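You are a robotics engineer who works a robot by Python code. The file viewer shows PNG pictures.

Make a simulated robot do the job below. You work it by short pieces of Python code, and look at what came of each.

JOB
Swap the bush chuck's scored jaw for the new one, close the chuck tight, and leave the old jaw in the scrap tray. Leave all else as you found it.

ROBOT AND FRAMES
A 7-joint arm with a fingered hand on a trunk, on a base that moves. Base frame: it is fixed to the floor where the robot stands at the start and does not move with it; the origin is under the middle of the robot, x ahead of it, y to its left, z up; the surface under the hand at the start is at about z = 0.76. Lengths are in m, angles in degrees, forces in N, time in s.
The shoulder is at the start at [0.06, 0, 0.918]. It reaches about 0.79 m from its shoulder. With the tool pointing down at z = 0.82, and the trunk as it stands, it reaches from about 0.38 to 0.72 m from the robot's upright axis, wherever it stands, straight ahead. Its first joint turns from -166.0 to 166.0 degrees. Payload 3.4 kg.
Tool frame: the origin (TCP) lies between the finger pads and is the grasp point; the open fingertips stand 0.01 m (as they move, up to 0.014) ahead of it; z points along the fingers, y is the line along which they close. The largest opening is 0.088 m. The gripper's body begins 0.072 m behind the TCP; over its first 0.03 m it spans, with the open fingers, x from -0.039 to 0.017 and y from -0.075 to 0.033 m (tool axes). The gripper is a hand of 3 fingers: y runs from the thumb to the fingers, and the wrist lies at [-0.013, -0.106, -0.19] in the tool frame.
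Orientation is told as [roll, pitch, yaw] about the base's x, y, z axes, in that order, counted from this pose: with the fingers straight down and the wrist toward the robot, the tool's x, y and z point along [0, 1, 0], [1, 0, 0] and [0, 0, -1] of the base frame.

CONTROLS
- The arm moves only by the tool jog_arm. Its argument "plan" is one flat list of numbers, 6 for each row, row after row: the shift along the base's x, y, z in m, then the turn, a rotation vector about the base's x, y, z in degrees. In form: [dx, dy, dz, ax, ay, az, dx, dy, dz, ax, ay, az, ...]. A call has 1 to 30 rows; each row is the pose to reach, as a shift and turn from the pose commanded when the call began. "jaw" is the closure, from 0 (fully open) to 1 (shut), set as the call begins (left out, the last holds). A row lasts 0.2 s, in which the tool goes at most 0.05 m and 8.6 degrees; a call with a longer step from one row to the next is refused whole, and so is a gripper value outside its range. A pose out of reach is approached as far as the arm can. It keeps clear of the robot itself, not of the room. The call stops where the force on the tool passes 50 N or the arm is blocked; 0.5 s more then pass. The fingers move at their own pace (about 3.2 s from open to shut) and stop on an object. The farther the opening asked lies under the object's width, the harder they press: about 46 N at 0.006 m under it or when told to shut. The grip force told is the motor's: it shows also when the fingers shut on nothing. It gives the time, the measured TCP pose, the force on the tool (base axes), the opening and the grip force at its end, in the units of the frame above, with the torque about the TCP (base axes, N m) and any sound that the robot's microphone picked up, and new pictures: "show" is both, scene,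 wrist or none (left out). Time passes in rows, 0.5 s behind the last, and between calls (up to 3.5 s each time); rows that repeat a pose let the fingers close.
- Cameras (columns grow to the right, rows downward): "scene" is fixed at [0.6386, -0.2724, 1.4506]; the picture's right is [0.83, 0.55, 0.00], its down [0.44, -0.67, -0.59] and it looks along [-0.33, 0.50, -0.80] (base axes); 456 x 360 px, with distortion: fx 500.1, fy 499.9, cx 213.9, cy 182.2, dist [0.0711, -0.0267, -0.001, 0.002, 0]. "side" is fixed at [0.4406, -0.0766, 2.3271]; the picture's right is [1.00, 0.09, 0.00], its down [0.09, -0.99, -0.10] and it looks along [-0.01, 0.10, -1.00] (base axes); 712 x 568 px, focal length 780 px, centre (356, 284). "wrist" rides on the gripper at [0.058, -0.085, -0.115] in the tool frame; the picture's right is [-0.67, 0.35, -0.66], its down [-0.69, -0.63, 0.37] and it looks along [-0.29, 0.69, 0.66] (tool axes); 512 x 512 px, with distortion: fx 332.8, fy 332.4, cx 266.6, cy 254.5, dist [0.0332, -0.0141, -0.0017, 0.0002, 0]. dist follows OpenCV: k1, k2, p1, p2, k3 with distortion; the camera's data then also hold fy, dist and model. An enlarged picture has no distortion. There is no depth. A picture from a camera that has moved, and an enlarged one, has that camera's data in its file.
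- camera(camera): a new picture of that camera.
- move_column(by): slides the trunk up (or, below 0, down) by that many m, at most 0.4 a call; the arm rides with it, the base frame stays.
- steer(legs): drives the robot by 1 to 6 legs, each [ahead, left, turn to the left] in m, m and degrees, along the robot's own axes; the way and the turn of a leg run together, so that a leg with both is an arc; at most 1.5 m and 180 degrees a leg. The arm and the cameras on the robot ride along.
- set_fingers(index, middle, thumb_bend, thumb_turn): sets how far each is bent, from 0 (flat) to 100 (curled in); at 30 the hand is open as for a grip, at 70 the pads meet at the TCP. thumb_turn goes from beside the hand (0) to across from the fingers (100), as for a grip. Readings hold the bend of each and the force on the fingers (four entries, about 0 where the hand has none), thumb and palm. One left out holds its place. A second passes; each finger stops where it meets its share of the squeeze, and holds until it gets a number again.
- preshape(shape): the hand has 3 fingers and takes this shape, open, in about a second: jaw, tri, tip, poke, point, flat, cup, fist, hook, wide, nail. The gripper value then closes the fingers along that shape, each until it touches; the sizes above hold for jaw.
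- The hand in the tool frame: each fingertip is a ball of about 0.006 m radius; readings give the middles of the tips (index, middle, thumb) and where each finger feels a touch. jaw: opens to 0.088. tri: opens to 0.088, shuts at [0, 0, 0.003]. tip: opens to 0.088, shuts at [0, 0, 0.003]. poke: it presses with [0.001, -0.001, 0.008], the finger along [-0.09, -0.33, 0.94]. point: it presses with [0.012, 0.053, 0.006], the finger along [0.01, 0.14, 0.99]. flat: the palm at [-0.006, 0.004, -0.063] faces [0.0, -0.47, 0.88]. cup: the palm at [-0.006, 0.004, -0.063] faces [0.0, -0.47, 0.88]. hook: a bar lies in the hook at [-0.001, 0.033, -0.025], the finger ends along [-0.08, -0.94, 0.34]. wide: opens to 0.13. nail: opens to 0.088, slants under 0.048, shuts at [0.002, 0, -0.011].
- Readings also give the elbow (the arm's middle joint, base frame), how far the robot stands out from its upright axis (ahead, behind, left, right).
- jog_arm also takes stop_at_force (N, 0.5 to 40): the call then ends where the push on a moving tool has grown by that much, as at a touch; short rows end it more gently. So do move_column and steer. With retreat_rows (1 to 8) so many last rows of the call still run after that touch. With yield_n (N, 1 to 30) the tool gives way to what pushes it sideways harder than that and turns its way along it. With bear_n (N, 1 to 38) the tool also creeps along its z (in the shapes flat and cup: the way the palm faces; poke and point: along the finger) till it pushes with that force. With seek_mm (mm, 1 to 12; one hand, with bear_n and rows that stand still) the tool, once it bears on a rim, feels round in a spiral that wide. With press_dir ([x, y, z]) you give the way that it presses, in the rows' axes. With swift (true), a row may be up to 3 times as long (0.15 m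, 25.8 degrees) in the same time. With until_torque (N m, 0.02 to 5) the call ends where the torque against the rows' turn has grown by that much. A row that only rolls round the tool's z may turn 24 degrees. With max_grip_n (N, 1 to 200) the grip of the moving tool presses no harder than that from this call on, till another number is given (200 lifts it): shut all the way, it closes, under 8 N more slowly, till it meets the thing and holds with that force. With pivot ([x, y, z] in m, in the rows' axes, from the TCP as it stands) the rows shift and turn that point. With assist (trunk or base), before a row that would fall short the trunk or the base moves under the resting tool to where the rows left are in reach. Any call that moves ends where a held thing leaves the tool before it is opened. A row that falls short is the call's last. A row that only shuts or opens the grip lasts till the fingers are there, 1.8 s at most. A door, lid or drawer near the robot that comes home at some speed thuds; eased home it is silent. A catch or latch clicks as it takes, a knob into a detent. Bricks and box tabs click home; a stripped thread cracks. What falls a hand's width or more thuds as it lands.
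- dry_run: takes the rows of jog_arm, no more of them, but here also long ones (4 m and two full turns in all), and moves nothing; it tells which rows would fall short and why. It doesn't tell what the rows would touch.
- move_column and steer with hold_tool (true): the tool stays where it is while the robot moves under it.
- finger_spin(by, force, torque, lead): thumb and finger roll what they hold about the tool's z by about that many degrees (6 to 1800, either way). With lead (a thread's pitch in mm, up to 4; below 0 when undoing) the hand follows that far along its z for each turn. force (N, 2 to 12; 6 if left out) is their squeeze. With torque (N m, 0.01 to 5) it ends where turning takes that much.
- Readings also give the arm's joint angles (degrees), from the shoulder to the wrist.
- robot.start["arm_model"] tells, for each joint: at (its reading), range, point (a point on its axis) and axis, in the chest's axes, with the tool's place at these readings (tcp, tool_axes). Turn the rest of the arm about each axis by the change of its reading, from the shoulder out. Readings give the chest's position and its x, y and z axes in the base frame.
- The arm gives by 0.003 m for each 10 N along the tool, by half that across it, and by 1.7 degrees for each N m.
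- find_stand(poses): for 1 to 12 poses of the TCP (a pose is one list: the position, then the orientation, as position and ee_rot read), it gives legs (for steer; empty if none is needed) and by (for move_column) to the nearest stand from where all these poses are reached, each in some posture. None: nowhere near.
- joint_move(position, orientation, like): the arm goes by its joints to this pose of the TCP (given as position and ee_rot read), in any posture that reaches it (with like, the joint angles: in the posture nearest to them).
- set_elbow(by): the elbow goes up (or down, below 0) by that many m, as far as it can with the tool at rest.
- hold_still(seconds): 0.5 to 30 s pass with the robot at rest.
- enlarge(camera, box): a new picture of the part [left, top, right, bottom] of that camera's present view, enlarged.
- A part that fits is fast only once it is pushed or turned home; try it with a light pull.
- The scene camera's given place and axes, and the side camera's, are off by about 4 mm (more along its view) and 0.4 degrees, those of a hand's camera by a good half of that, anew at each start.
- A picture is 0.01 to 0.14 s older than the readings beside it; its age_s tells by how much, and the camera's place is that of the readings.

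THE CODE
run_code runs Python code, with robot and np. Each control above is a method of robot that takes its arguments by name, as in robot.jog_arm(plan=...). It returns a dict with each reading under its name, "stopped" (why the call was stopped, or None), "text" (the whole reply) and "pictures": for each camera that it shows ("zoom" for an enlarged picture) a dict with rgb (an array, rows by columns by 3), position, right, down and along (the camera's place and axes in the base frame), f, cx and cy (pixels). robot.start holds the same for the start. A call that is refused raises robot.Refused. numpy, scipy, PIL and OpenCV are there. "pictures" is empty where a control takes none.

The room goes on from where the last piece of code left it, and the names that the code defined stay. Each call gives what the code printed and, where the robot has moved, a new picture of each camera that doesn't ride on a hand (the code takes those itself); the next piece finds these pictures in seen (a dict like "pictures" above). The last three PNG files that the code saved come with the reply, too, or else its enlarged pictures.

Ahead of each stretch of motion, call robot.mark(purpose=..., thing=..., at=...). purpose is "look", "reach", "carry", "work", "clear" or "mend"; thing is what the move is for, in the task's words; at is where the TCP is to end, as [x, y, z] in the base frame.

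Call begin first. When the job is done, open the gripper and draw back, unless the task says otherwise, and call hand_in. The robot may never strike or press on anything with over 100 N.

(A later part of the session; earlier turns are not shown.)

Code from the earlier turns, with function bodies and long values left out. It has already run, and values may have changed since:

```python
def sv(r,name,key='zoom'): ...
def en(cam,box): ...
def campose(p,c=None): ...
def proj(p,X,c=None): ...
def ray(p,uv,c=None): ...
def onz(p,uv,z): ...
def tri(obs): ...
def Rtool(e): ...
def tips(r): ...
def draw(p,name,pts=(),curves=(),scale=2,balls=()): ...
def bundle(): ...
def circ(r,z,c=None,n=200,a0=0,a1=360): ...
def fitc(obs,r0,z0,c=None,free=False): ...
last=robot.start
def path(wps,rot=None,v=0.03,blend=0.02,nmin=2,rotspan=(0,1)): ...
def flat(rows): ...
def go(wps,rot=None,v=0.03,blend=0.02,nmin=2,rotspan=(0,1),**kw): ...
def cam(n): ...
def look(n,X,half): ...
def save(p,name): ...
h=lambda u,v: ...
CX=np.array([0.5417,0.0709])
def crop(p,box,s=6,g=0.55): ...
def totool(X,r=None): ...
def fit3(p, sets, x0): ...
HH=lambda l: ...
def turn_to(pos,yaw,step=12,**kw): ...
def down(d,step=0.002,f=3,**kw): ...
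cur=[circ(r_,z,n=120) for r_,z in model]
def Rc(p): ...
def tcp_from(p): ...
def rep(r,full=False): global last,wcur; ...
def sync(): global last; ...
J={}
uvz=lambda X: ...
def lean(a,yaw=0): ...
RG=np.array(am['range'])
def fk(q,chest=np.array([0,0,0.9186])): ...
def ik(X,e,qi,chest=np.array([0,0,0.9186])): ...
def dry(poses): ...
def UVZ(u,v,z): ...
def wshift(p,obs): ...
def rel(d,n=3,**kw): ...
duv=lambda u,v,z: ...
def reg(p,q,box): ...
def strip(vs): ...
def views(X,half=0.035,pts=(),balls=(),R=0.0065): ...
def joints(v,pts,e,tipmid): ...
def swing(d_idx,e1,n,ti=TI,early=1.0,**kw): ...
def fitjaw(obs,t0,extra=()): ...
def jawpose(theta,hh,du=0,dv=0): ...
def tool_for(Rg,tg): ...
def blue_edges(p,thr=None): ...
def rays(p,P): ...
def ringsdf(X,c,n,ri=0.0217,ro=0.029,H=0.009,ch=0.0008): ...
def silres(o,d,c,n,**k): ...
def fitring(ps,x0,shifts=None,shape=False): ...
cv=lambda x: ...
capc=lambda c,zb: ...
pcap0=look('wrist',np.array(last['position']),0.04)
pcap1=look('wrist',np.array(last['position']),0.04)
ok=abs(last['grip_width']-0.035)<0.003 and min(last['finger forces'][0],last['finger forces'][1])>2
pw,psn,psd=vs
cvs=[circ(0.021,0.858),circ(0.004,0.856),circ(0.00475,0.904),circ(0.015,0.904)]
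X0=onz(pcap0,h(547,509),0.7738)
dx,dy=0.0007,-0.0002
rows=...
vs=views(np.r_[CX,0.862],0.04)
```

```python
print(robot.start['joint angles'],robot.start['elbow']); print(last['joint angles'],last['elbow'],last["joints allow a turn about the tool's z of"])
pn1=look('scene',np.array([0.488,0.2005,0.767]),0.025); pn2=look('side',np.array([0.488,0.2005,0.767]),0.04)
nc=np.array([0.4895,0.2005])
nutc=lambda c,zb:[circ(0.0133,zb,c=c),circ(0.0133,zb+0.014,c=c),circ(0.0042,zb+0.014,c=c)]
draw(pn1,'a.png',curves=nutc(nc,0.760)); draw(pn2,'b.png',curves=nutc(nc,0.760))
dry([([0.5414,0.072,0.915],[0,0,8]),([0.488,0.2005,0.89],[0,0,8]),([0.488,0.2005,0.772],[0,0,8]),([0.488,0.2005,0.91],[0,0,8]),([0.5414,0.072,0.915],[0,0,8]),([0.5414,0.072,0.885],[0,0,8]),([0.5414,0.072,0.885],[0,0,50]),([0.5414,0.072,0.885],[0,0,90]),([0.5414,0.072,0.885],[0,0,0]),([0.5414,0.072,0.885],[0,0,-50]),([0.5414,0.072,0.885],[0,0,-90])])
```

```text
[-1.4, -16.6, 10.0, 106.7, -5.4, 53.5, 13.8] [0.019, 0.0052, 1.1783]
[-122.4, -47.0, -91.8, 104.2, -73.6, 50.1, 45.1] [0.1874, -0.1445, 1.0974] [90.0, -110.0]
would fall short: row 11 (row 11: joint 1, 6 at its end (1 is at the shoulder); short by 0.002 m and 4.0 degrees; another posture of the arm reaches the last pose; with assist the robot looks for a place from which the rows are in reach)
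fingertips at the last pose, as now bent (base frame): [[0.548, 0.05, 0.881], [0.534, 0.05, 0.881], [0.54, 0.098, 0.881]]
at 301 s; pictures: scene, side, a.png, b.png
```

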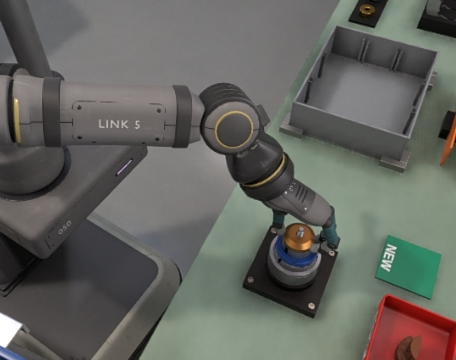

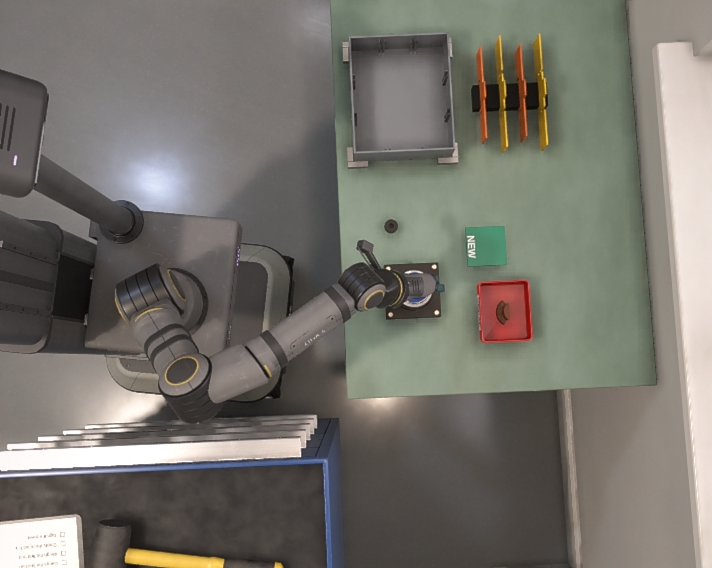

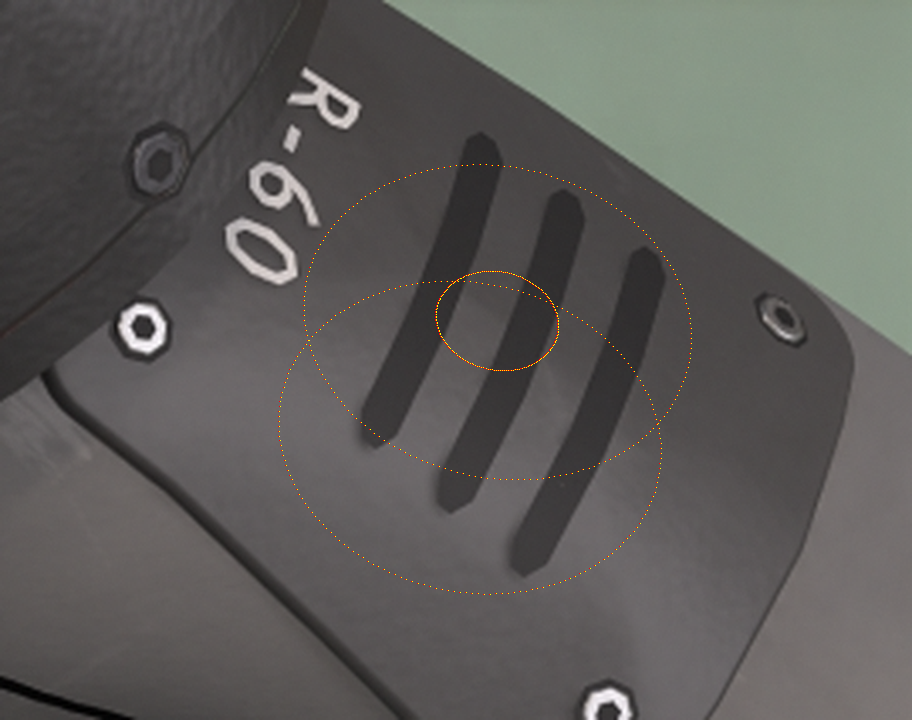

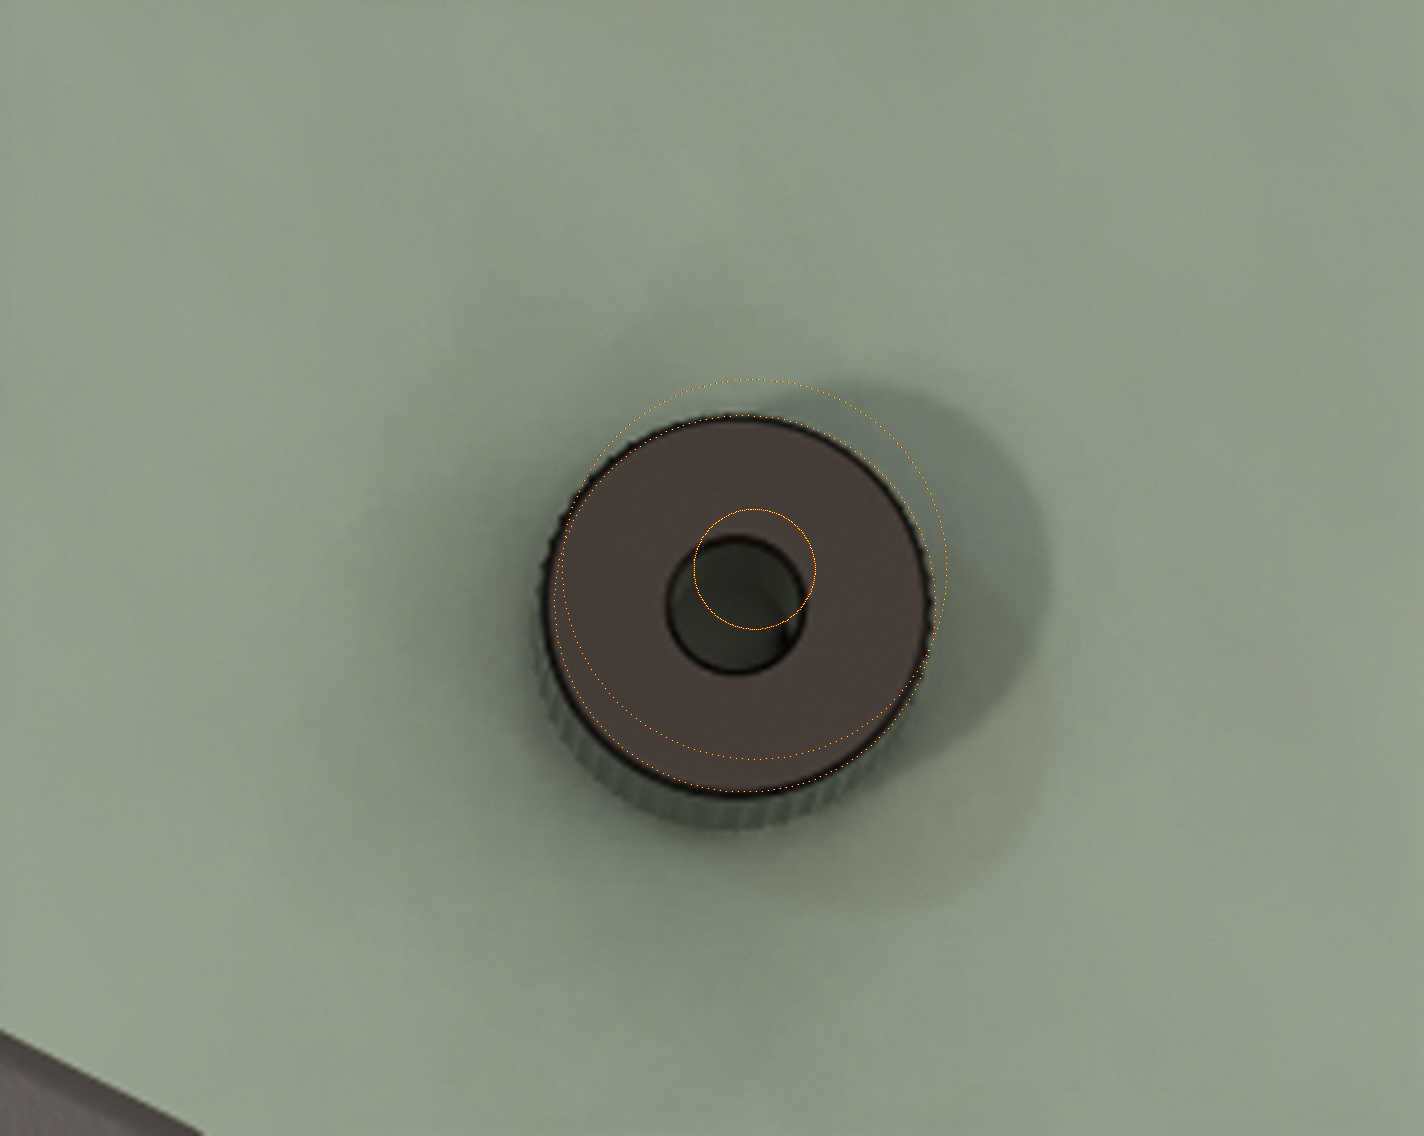

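```python
ch=np.array([0,0,0.9167])
qa,ea,_=ik(np.array([0.5414,0.072,0.93]),[0,0,8],np.array(last['joint angles']),ch); print(qa,ea)
for like in ([10,10,-5,105,0,30,20],[0,10,-20,110,-10,30,25],[-20,10,-40,110,-15,30,30],[20,5,0,110,0,30,20],[-40,5,-60,110,-15,30,30]):
    qb,eb,el=ik(np.array([0.4885,0.199,0.88]),[0,0,8],np.array(like,float),ch); print(like,'->',qb,eb,el)
    out=[]
    for t in np.linspace(0,1,9):
        x_,R_,P_=fk(qa+(qb-qa)*t,ch); out.append((x_.round(3).tolist(),round(float(np.degrees(np.arccos(-R_[2,2]))))))
    print('   ',out)
print(RG)
```

```text
[-122.  -45.  -85.   97.  -67.   58.   39.] 0.0
[10, 10, -5, 105, 0, 30, 20] -> [-18.   8.  10. 107. -26.  32.  38.] 0.0 [[0.127, 0.028, 1.17], [0.385, 0.172, 1.07]]
    [([0.541, 0.075, 0.93], 0), ([0.529, 0.068, 1.004], 9), ([0.511, 0.076, 1.056], 15), ([0.494, 0.097, 1.082], 19), ([0.485, 0.125, 1.079], 20), ([0.485, 0.153, 1.05], 19), ([0.489, 0.174, 1.002], 15), ([0.492, 0.187, 0.943], 9), ([0.49, 0.194, 0.881], 0)]
[0, 10, -20, 110, -10, 30, 25] -> [-28.   8.   0. 107. -23.  32.  36.] 0.0 [[0.124, 0.033, 1.17], [0.385, 0.172, 1.07]]
    [([0.541, 0.075, 0.93], 0), ([0.529, 0.071, 0.997], 8), ([0.512, 0.081, 1.045], 14), ([0.496, 0.102, 1.068], 17), ([0.487, 0.129, 1.067], 18), ([0.484, 0.156, 1.042], 17), ([0.486, 0.177, 0.997], 13), ([0.488, 0.191, 0.941], 7), ([0.486, 0.198, 0.88], 0)]
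[-20, 10, -40, 110, -15, 30, 30] -> [-45.   9. -18. 107. -18.  31.  32.] 0.0 [[0.119, 0.042, 1.169], [0.385, 0.172, 1.07]]
    [([0.541, 0.075, 0.93], 0), ([0.53, 0.077, 0.986], 6), ([0.514, 0.089, 1.025], 11), ([0.5, 0.109, 1.045], 14), ([0.491, 0.134, 1.044], 15), ([0.487, 0.159, 1.023], 13), ([0.486, 0.18, 0.985], 11), ([0.487, 0.194, 0.934], 6), ([0.486, 0.2, 0.875], 1)]
[20, 5, 0, 110, 0, 30, 20] -> [-12.   9.  17. 107. -28.  33.  39.] 0.0 [[0.129, 0.024, 1.17], [0.385, 0.172, 1.07]]
    [([0.541, 0.075, 0.93], 0), ([0.529, 0.066, 1.008], 9), ([0.509, 0.075, 1.063], 16), ([0.492, 0.097, 1.089], 20), ([0.483, 0.127, 1.083], 22), ([0.483, 0.155, 1.051], 20), ([0.488, 0.176, 0.998], 16), ([0.49, 0.188, 0.935], 9), ([0.487, 0.195, 0.874], 1)]
[-40, 5, -60, 110, -15, 30, 30] -> [-62.  10. -37. 107. -11.  30.  27.] 0.0 [[0.113, 0.054, 1.168], [0.385, 0.172, 1.07]]
    [([0.541, 0.075, 0.93], 0), ([0.529, 0.082, 0.973], 5), ([0.515, 0.096, 1.004], 8), ([0.503, 0.116, 1.019], 10), ([0.493, 0.139, 1.019], 11), ([0.488, 0.161, 1.003], 10), ([0.487, 0.18, 0.973], 8), ([0.487, 0.193, 0.931], 4), ([0.488, 0.199, 0.879], 0)]
[[-164.  164.]
 [ -84.  118.]
 [-147.  147.]
 [   2.  147.]
 [-164.  164.]
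 [-115.  115.]
 [-172.  172.]]
at 301 s; pictures: none, as the robot has not moved
```

```python
robot.mark(purpose="clear",thing="the chuck's cap",at=[0.5414,0.072,0.907])
rep(robot.jog_arm(plan=flat([[0]*6]+[[0,0,z,0,0,0] for z in (0.006,0.02,0.034,0.04)]),jaw=0.45))
qa=np.array(last['joint angles']); qb,eb,el=ik(np.array([0.4885,0.199,0.83]),[0,0,8],np.array([-45,12,-25,108,-18,25,32.]),ch); print(qb,eb)
P=[fk(qa+(qb-qa)*t,ch)[0].round(3) for t in np.linspace(0,1,11)]; print(np.array(P))
```

```text
t 303.4 pos [0.5412 0.0708 0.9066] rot [0.  0.3 8.1] F [-0.7, -0.3, -0.2] T [0.02, -0.01, 0.0] w 0.0498 gf 0.0 ff [0.0, 0.0, 0.0, 0.1, 0.0, 0.0] stop None
[-49.  14. -23. 111. -18.  22.  35.] 0.0
[[0.543 0.069 0.906]
 [0.536 0.073 0.953]
 [0.526 0.083 0.989]
 [0.515 0.099 1.012]
 [0.506 0.119 1.022]
 [0.5   0.141 1.017]
 [0.496 0.162 0.999]
 [0.495 0.179 0.968]
 [0.495 0.192 0.928]
 [0.493 0.199 0.88 ]
 [0.489 0.2   0.828]]
at 303 s; pictures: scene, side
```

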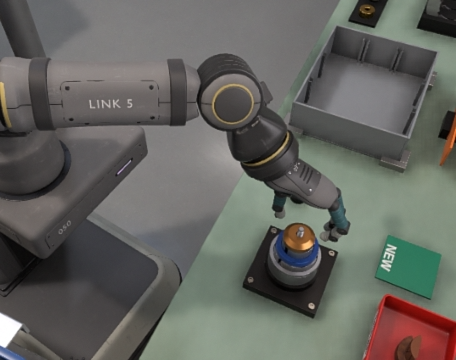

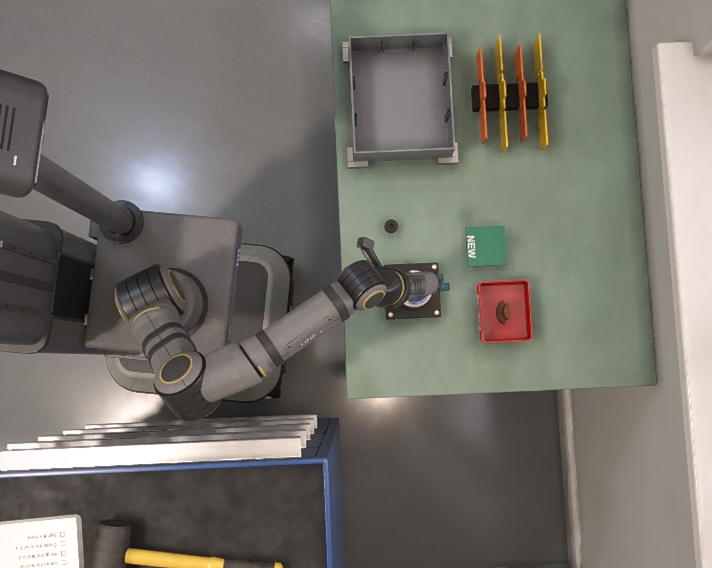

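```python
robot.mark(purpose="reach",thing="the chuck's nut",at=[0.4882,0.1988,0.7715])
rep(robot.joint_move(position=[0.4882,0.1988,0.825],orientation=[0,0,8],like=[-49,14,-23,111,-18,22,35]))
print(last['joint angles'],last['elbow'])
vs=views(np.array([0.4885,0.198,0.775]),0.04,pts=[np.r_[last['position'][:2],0.774]])
draw(vs[0],'a.png',curves=nutc(np.array(last['position'][:2]),0.760))
```

```text
t 305.9 pos [0.4877 0.1979 0.8248] rot [-0.2 -0.1  8.1] F [-0.5, 0.5, -0.2] T [0.01, 0.01, 0.02] w 0.0498 gf 0.0 ff [0.1, 0.1, 0.0, 0.0, 0.0, 0.0] stop None
[-48.5, 14.1, -22.8, 111.7, -18.6, 21.0, 35.2] [0.1336, 0.0593, 1.1618]
at 306 s; pictures: scene, side, b.png, c.png, a.png
```

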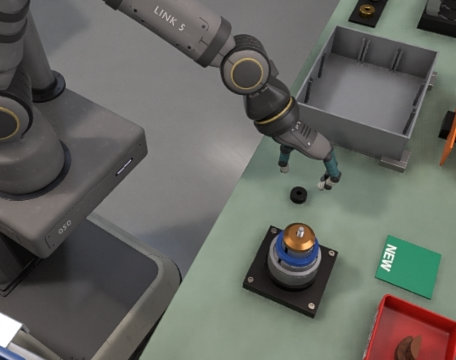

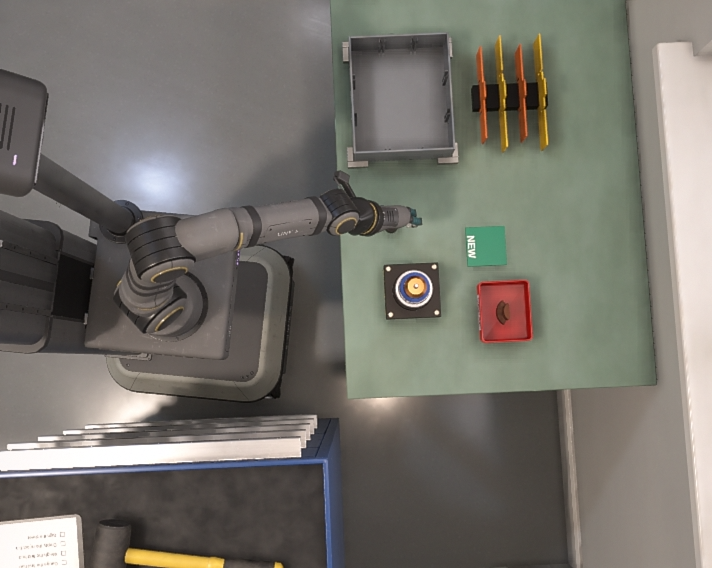

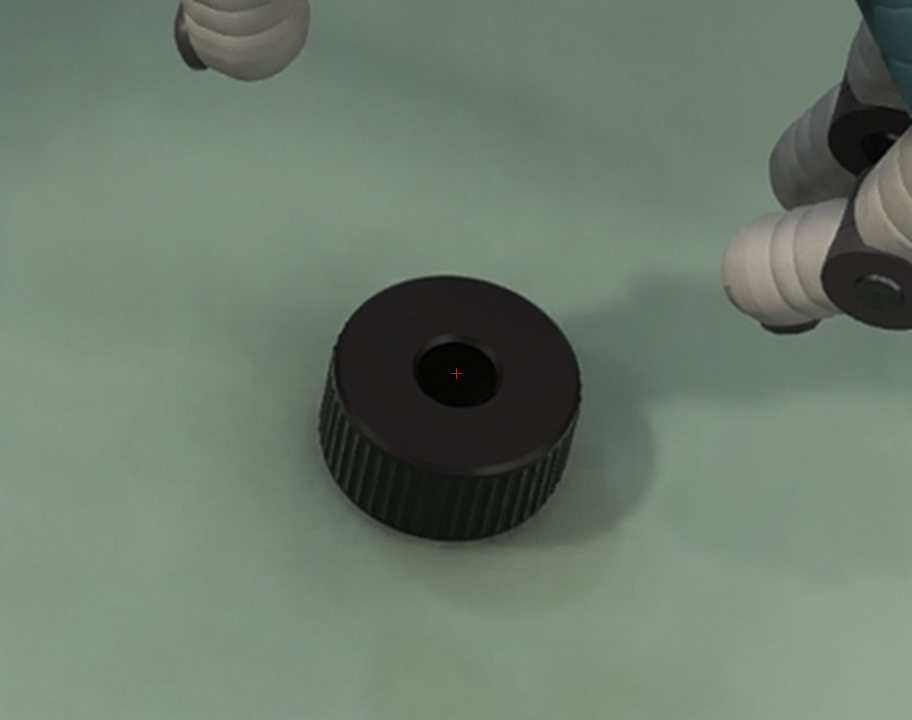

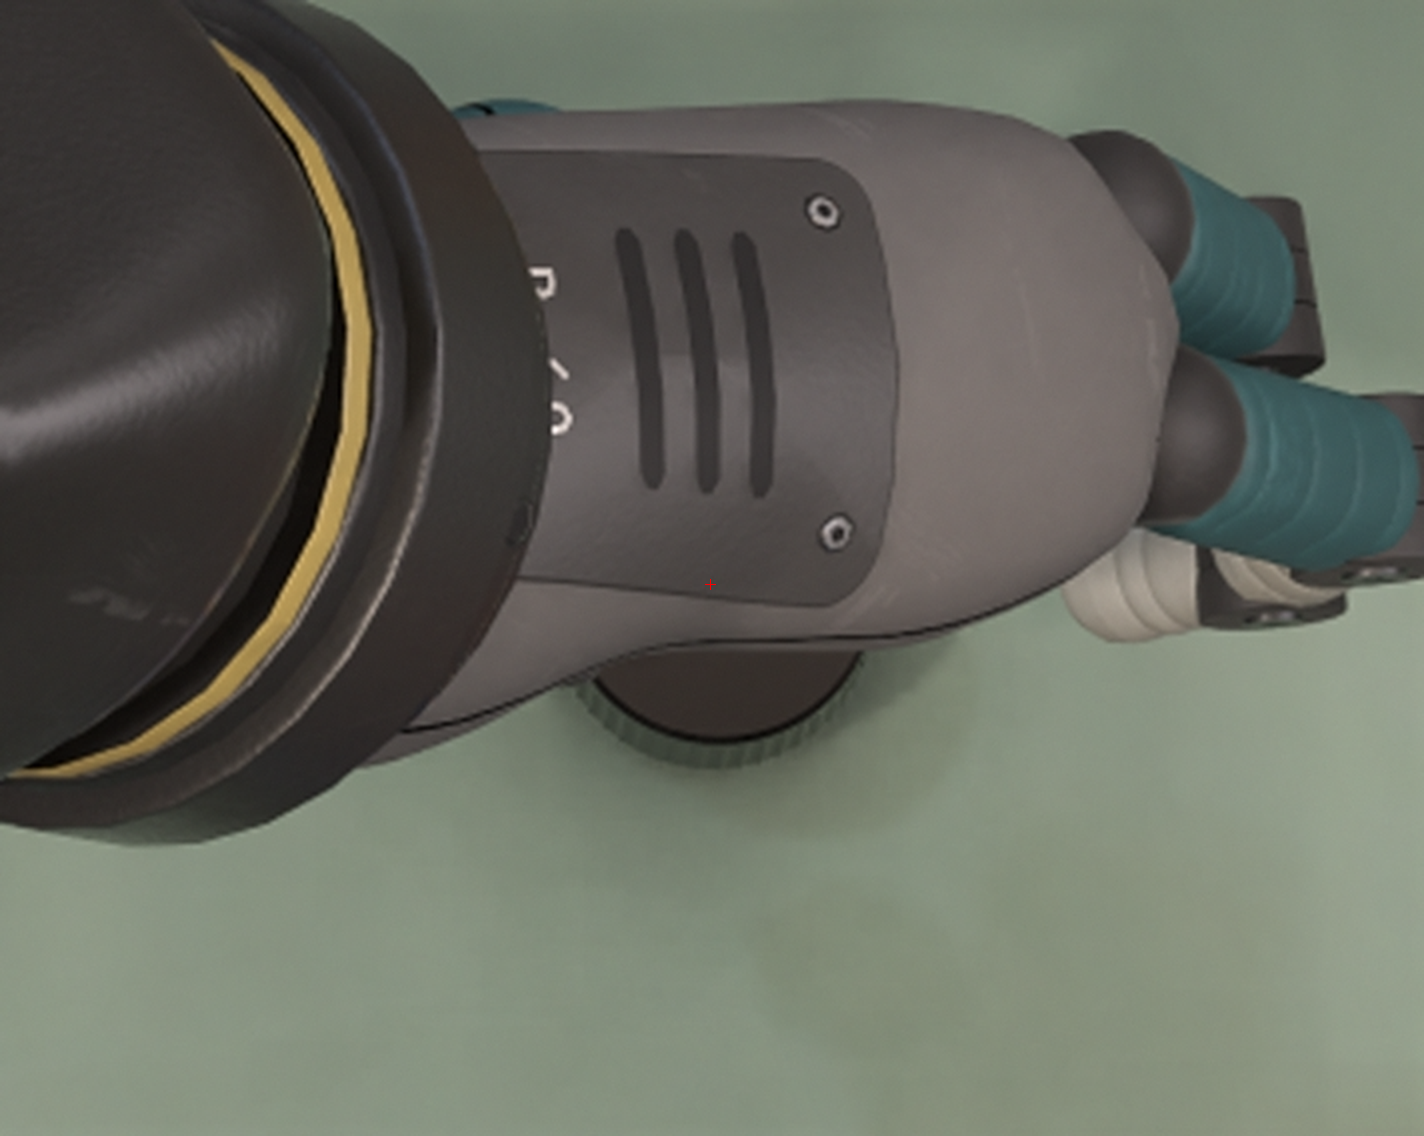

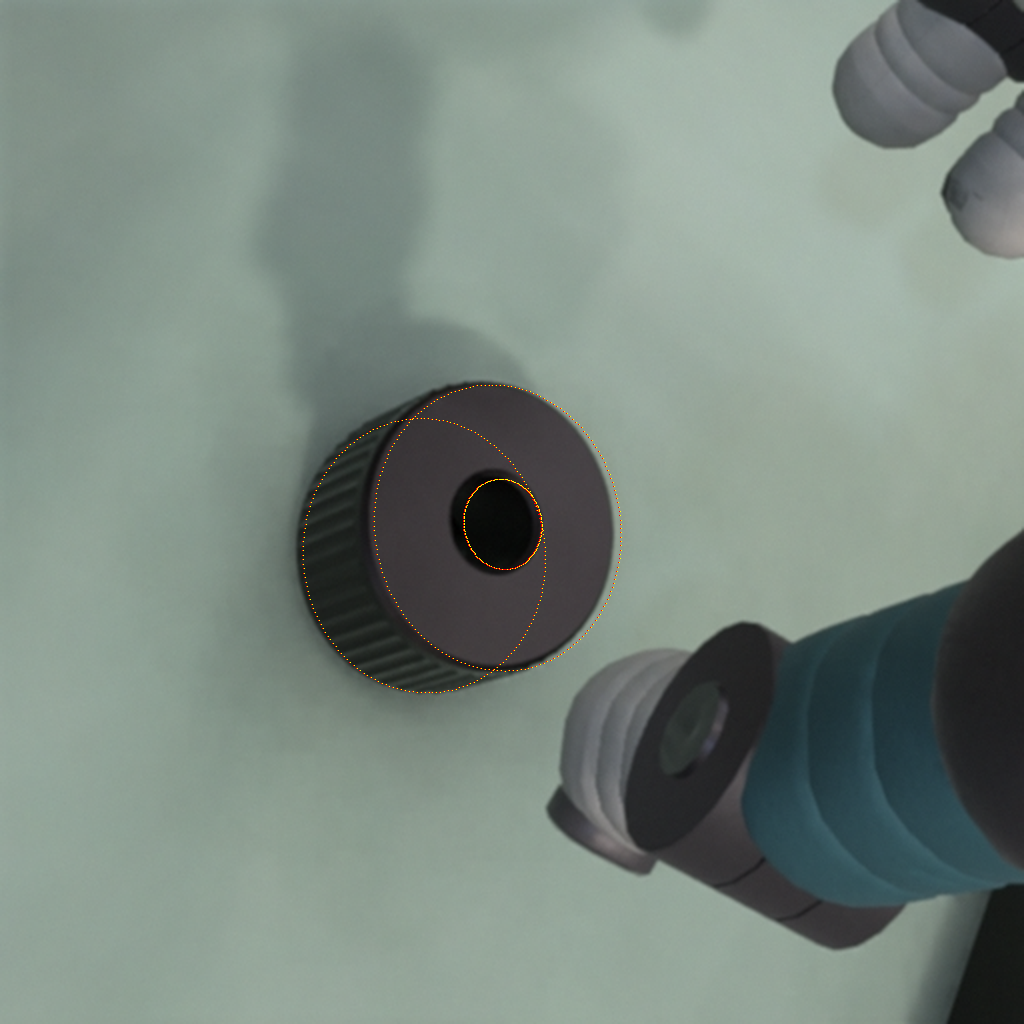

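```python
go([[0.4878,0.1987,0.7715]],rot=[0,0,8],v=0.016,jaw=0.59)
rep(robot.jog_arm(plan=flat([[0]*6]*2),jaw=1.0,max_grip_n=8))
print(last['fingertips'])
pnut0=look('wrist',np.array(last['position']),0.035); draw(pnut0,'a.png',curves=nutc(np.array(last['position'][:2]),0.760))
b=look('scene',np.array(last['position']),0.035); draw(b,'b.png',curves=nutc(np.array(last['position'][:2]),0.760))
```

```text
t 307.3 pos [0.4885 0.1989 0.7711] rot [0.3 0.  8. ] F [0.1, 0.6, -0.1] T [0.01, 0.0, 0.02] w 0.0353 gf 0.0 ff [0.0, 0.1, 0.0, 0.0, 0.1, 0.1] stop None
t 308.8 pos [0.4886 0.1988 0.771 ] rot [0.3 0.  8. ] F [0.1, 0.1, -0.3] T [0.01, 0.0, 0.02] w 0.0205 gf 7.8 ff [4.4, 4.2, 0.0, 0.1, 8.2, 0.0] stop None
    {'mean force': [0.04, 0.06, 0.19], 'touch': [[0.0052, 0.0134, 0.0037], [-0.0053, 0.012, 0.0028], [-0.0009, -0.0117, 0.0018]]}
[[0.0069, 0.0167, 0.0031], [-0.007, 0.0165, 0.0027], [-0.0007, -0.0158, 0.0023]]
at 309 s; pictures: scene, side, a.png, b.png
```

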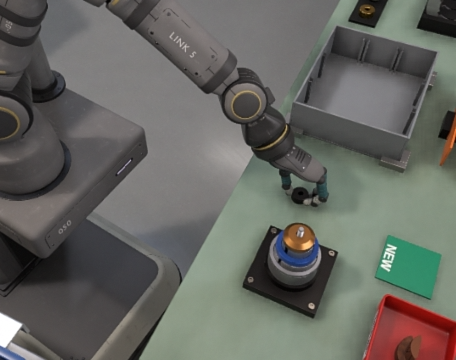

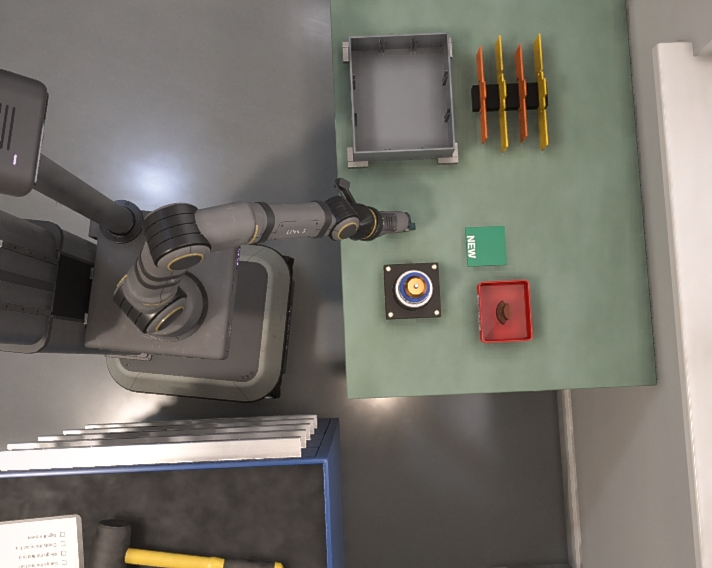

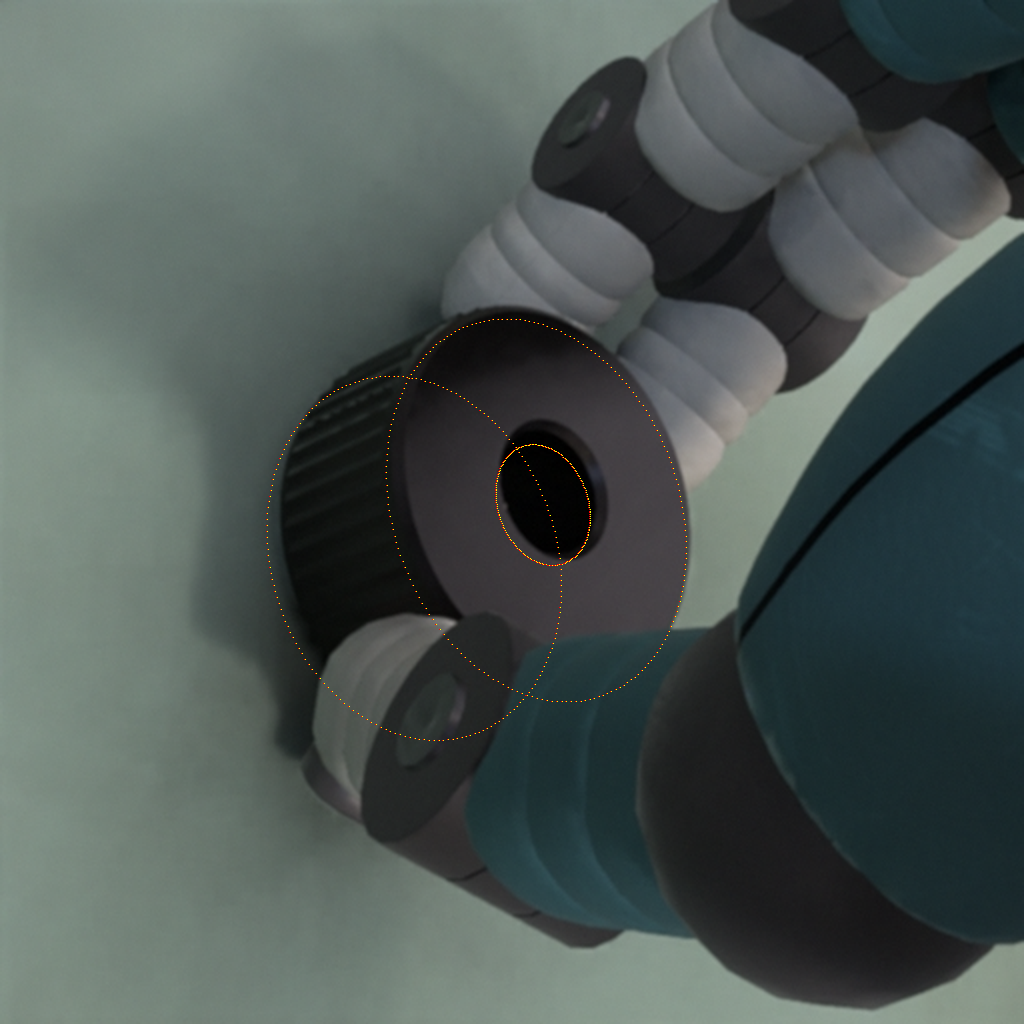

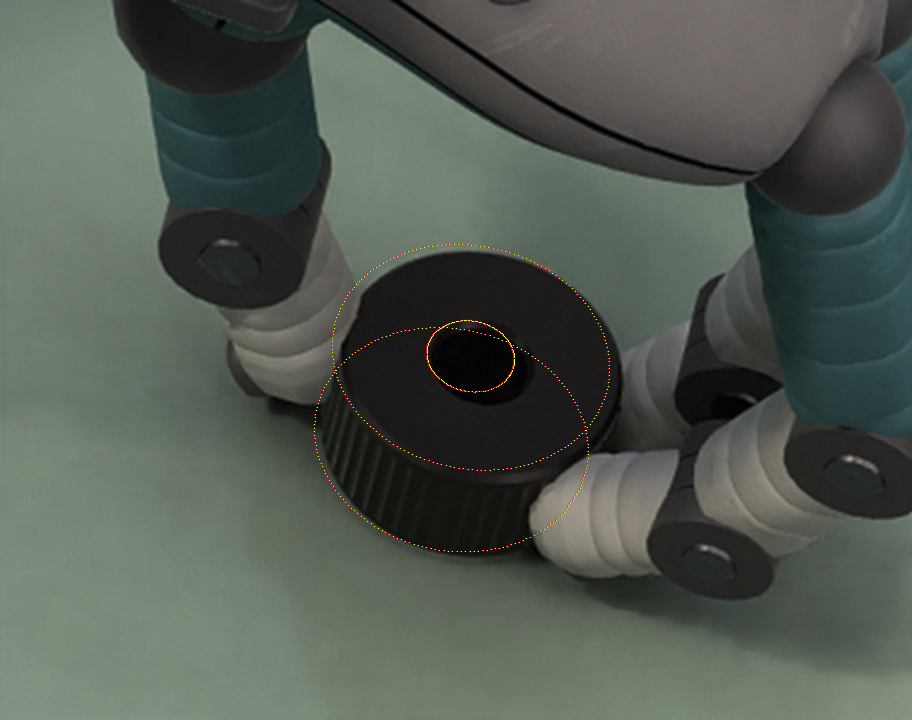

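```python
robot.mark(purpose="carry",thing="the chuck's nut",at=[0.5408,0.0712,0.889])
go([[0.4886,0.1988,0.914],[0.5408,0.0712,0.916],[0.5408,0.0712,0.8995]],rot=[0,0,8],v=0.028,blend=0.05)
print(last['joint angles'],last['elbow'],last["joints allow a turn about the tool's z of"])
vs=views(np.r_[CX,0.890],0.030)
pw,psn,psd=vs
cvs=[circ(0.015,0.872),circ(0.004,0.872)]+nutc(CX,last['position'][2]-0.011)
draw(pw,'a.png',curves=cvs); draw(psn,'b.png',curves=cvs)
```

```text
t 312.4 pos [0.5407 0.0702 0.9008] rot [-0.1 -0.1  7.6] F [-1.1, -0.4, -1.4] T [0.0, 0.0, -0.02] w 0.0194 gf 7.9 ff [4.5, 4.1, 0.1, 0.0, 8.2, 0.1] stop None
    {'touch': [[0.0064, 0.0128, 0.0043], [-0.0052, 0.0119, 0.0031], [-0.0001, -0.0121, 0.0018]]}
[-27.2, 10.3, -22.6, 101.4, 8.8, 32.2, -7.4] [0.1342, 0.0216, 1.1697] [120.0, -110.0]
at 312 s; pictures: scene, side, c.png, a.png, b.png
```

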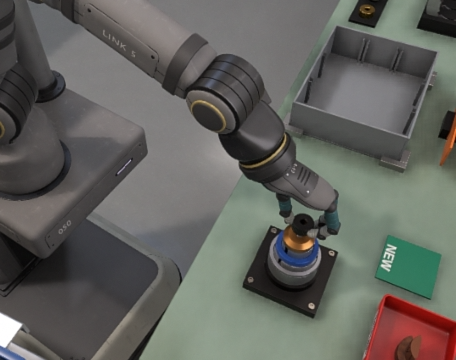

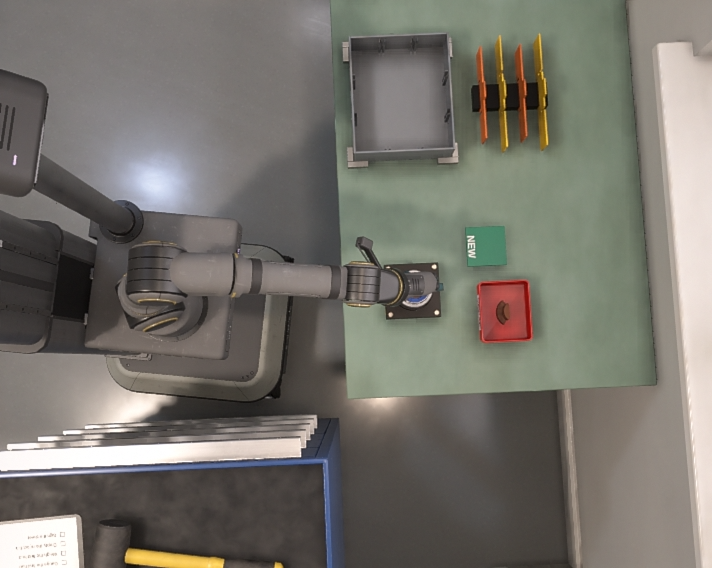

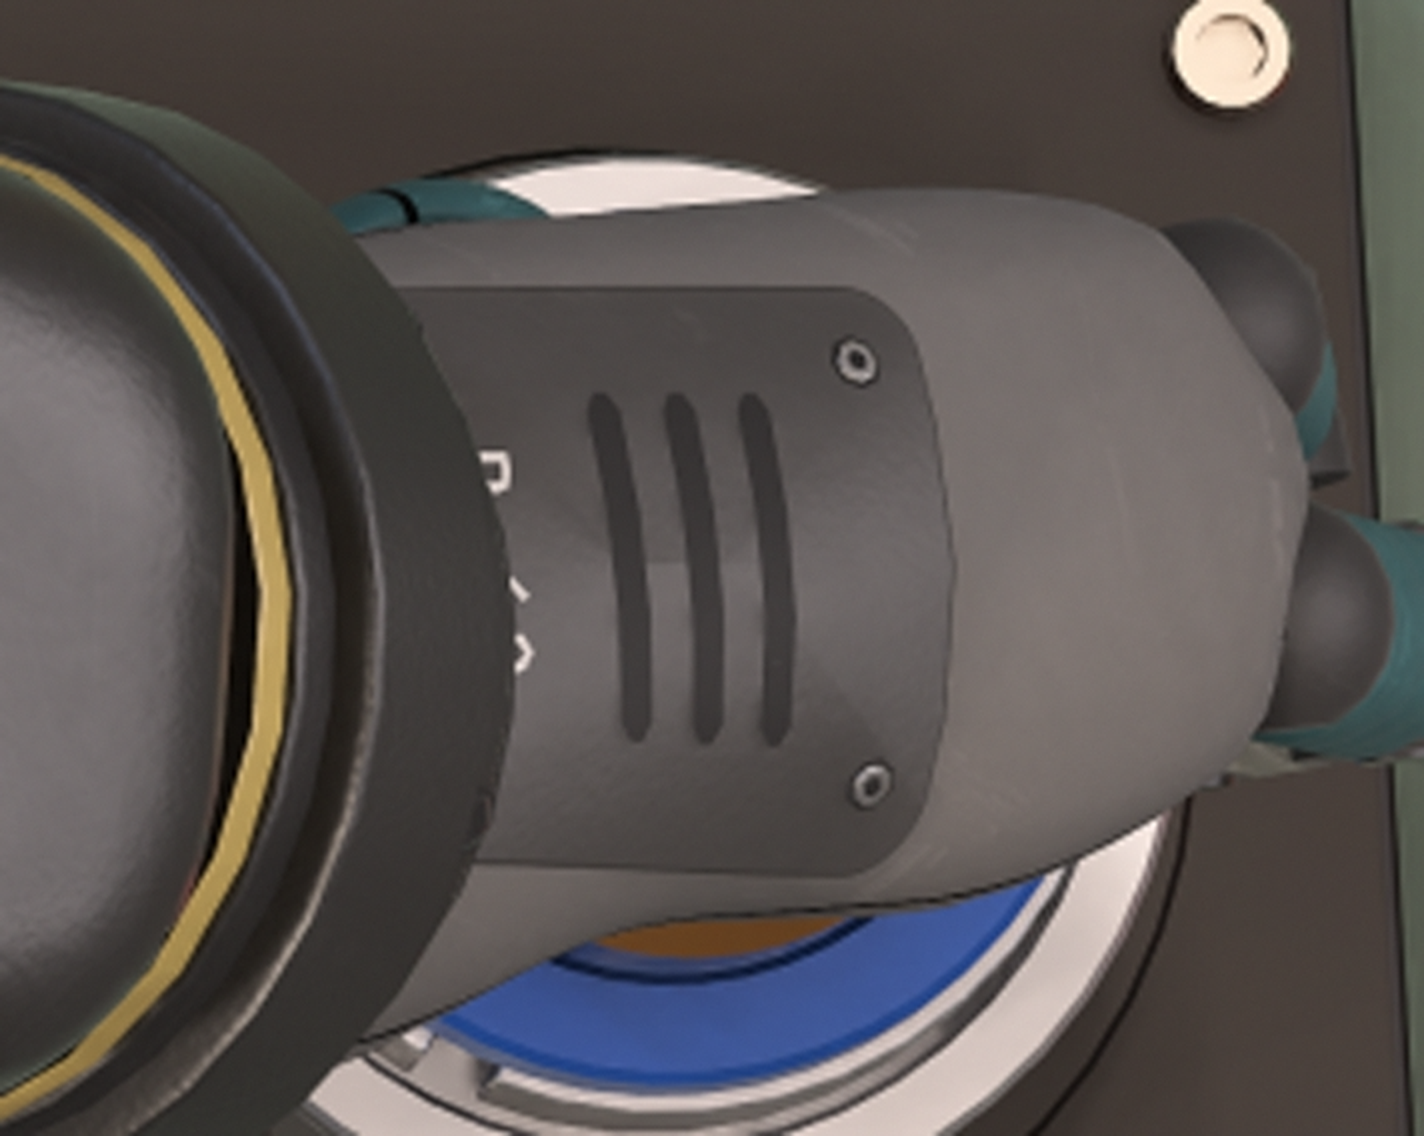

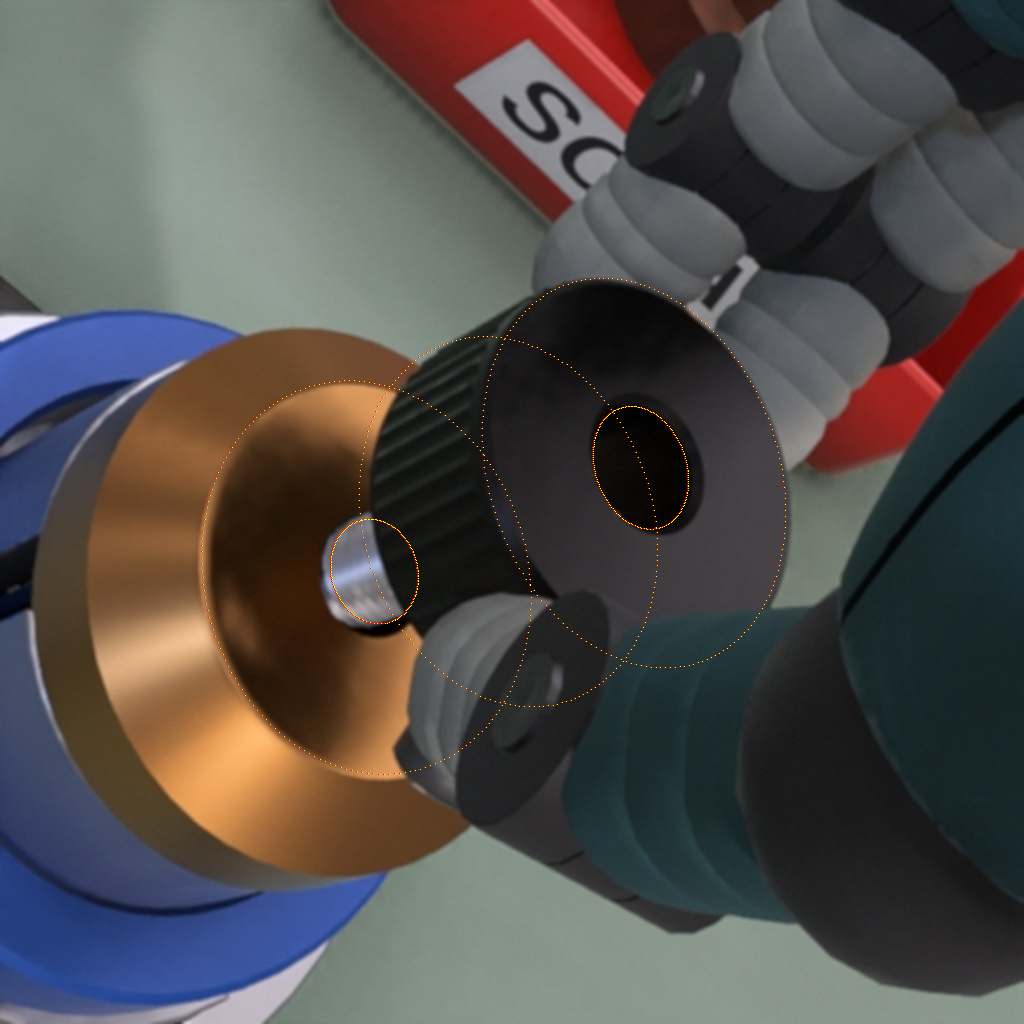

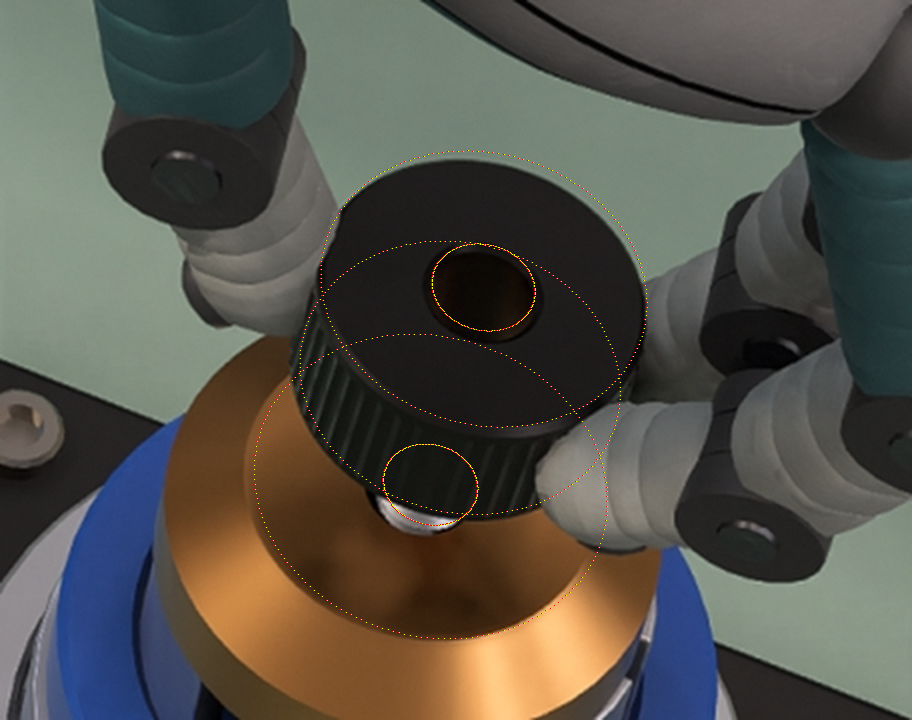

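```python
dx,dy=0.0001,0.0007
rows=[[dx,dy,-z,0,0,0] for z in (0.002,0.0035,0.005,0.0065,0.008,0.0095,0.011,0.0125,0.014,0.0155)]
rep(robot.jog_arm(plan=flat(rows),stop_at_force=3))
vs=views(np.r_[CX,0.884],0.030)
pw,psn,psd=vs
cvs=[circ(0.015,0.872),circ(0.003,0.885)]+nutc(CX,last['position'][2]-0.011)
draw(pw,'a.png',curves=cvs); draw(psn,'b.png',curves=cvs)
```

```text
t 315.2 pos [0.5409 0.0728 0.887 ] rot [-0.2 -0.1  7.6] F [-1.3, -0.4, 1.2] T [0.02, 0.04, -0.03] w 0.0194 gf 7.7 ff [4.4, 3.5, 0.0, 0.1, 8.3, 0.0] stop stopped in row 10: the force on the tool changed by as much as was asked; the commanded pose now lies on the row's line, as far along as the tool got
    {'touch': [[0.0058, 0.0119, 0.0031], [-0.0063, 0.0107, 0.003], [-0.0001, -0.0132, 0.0029]]}
at 315 s; pictures: scene, side, c.png, a.png, b.png
```

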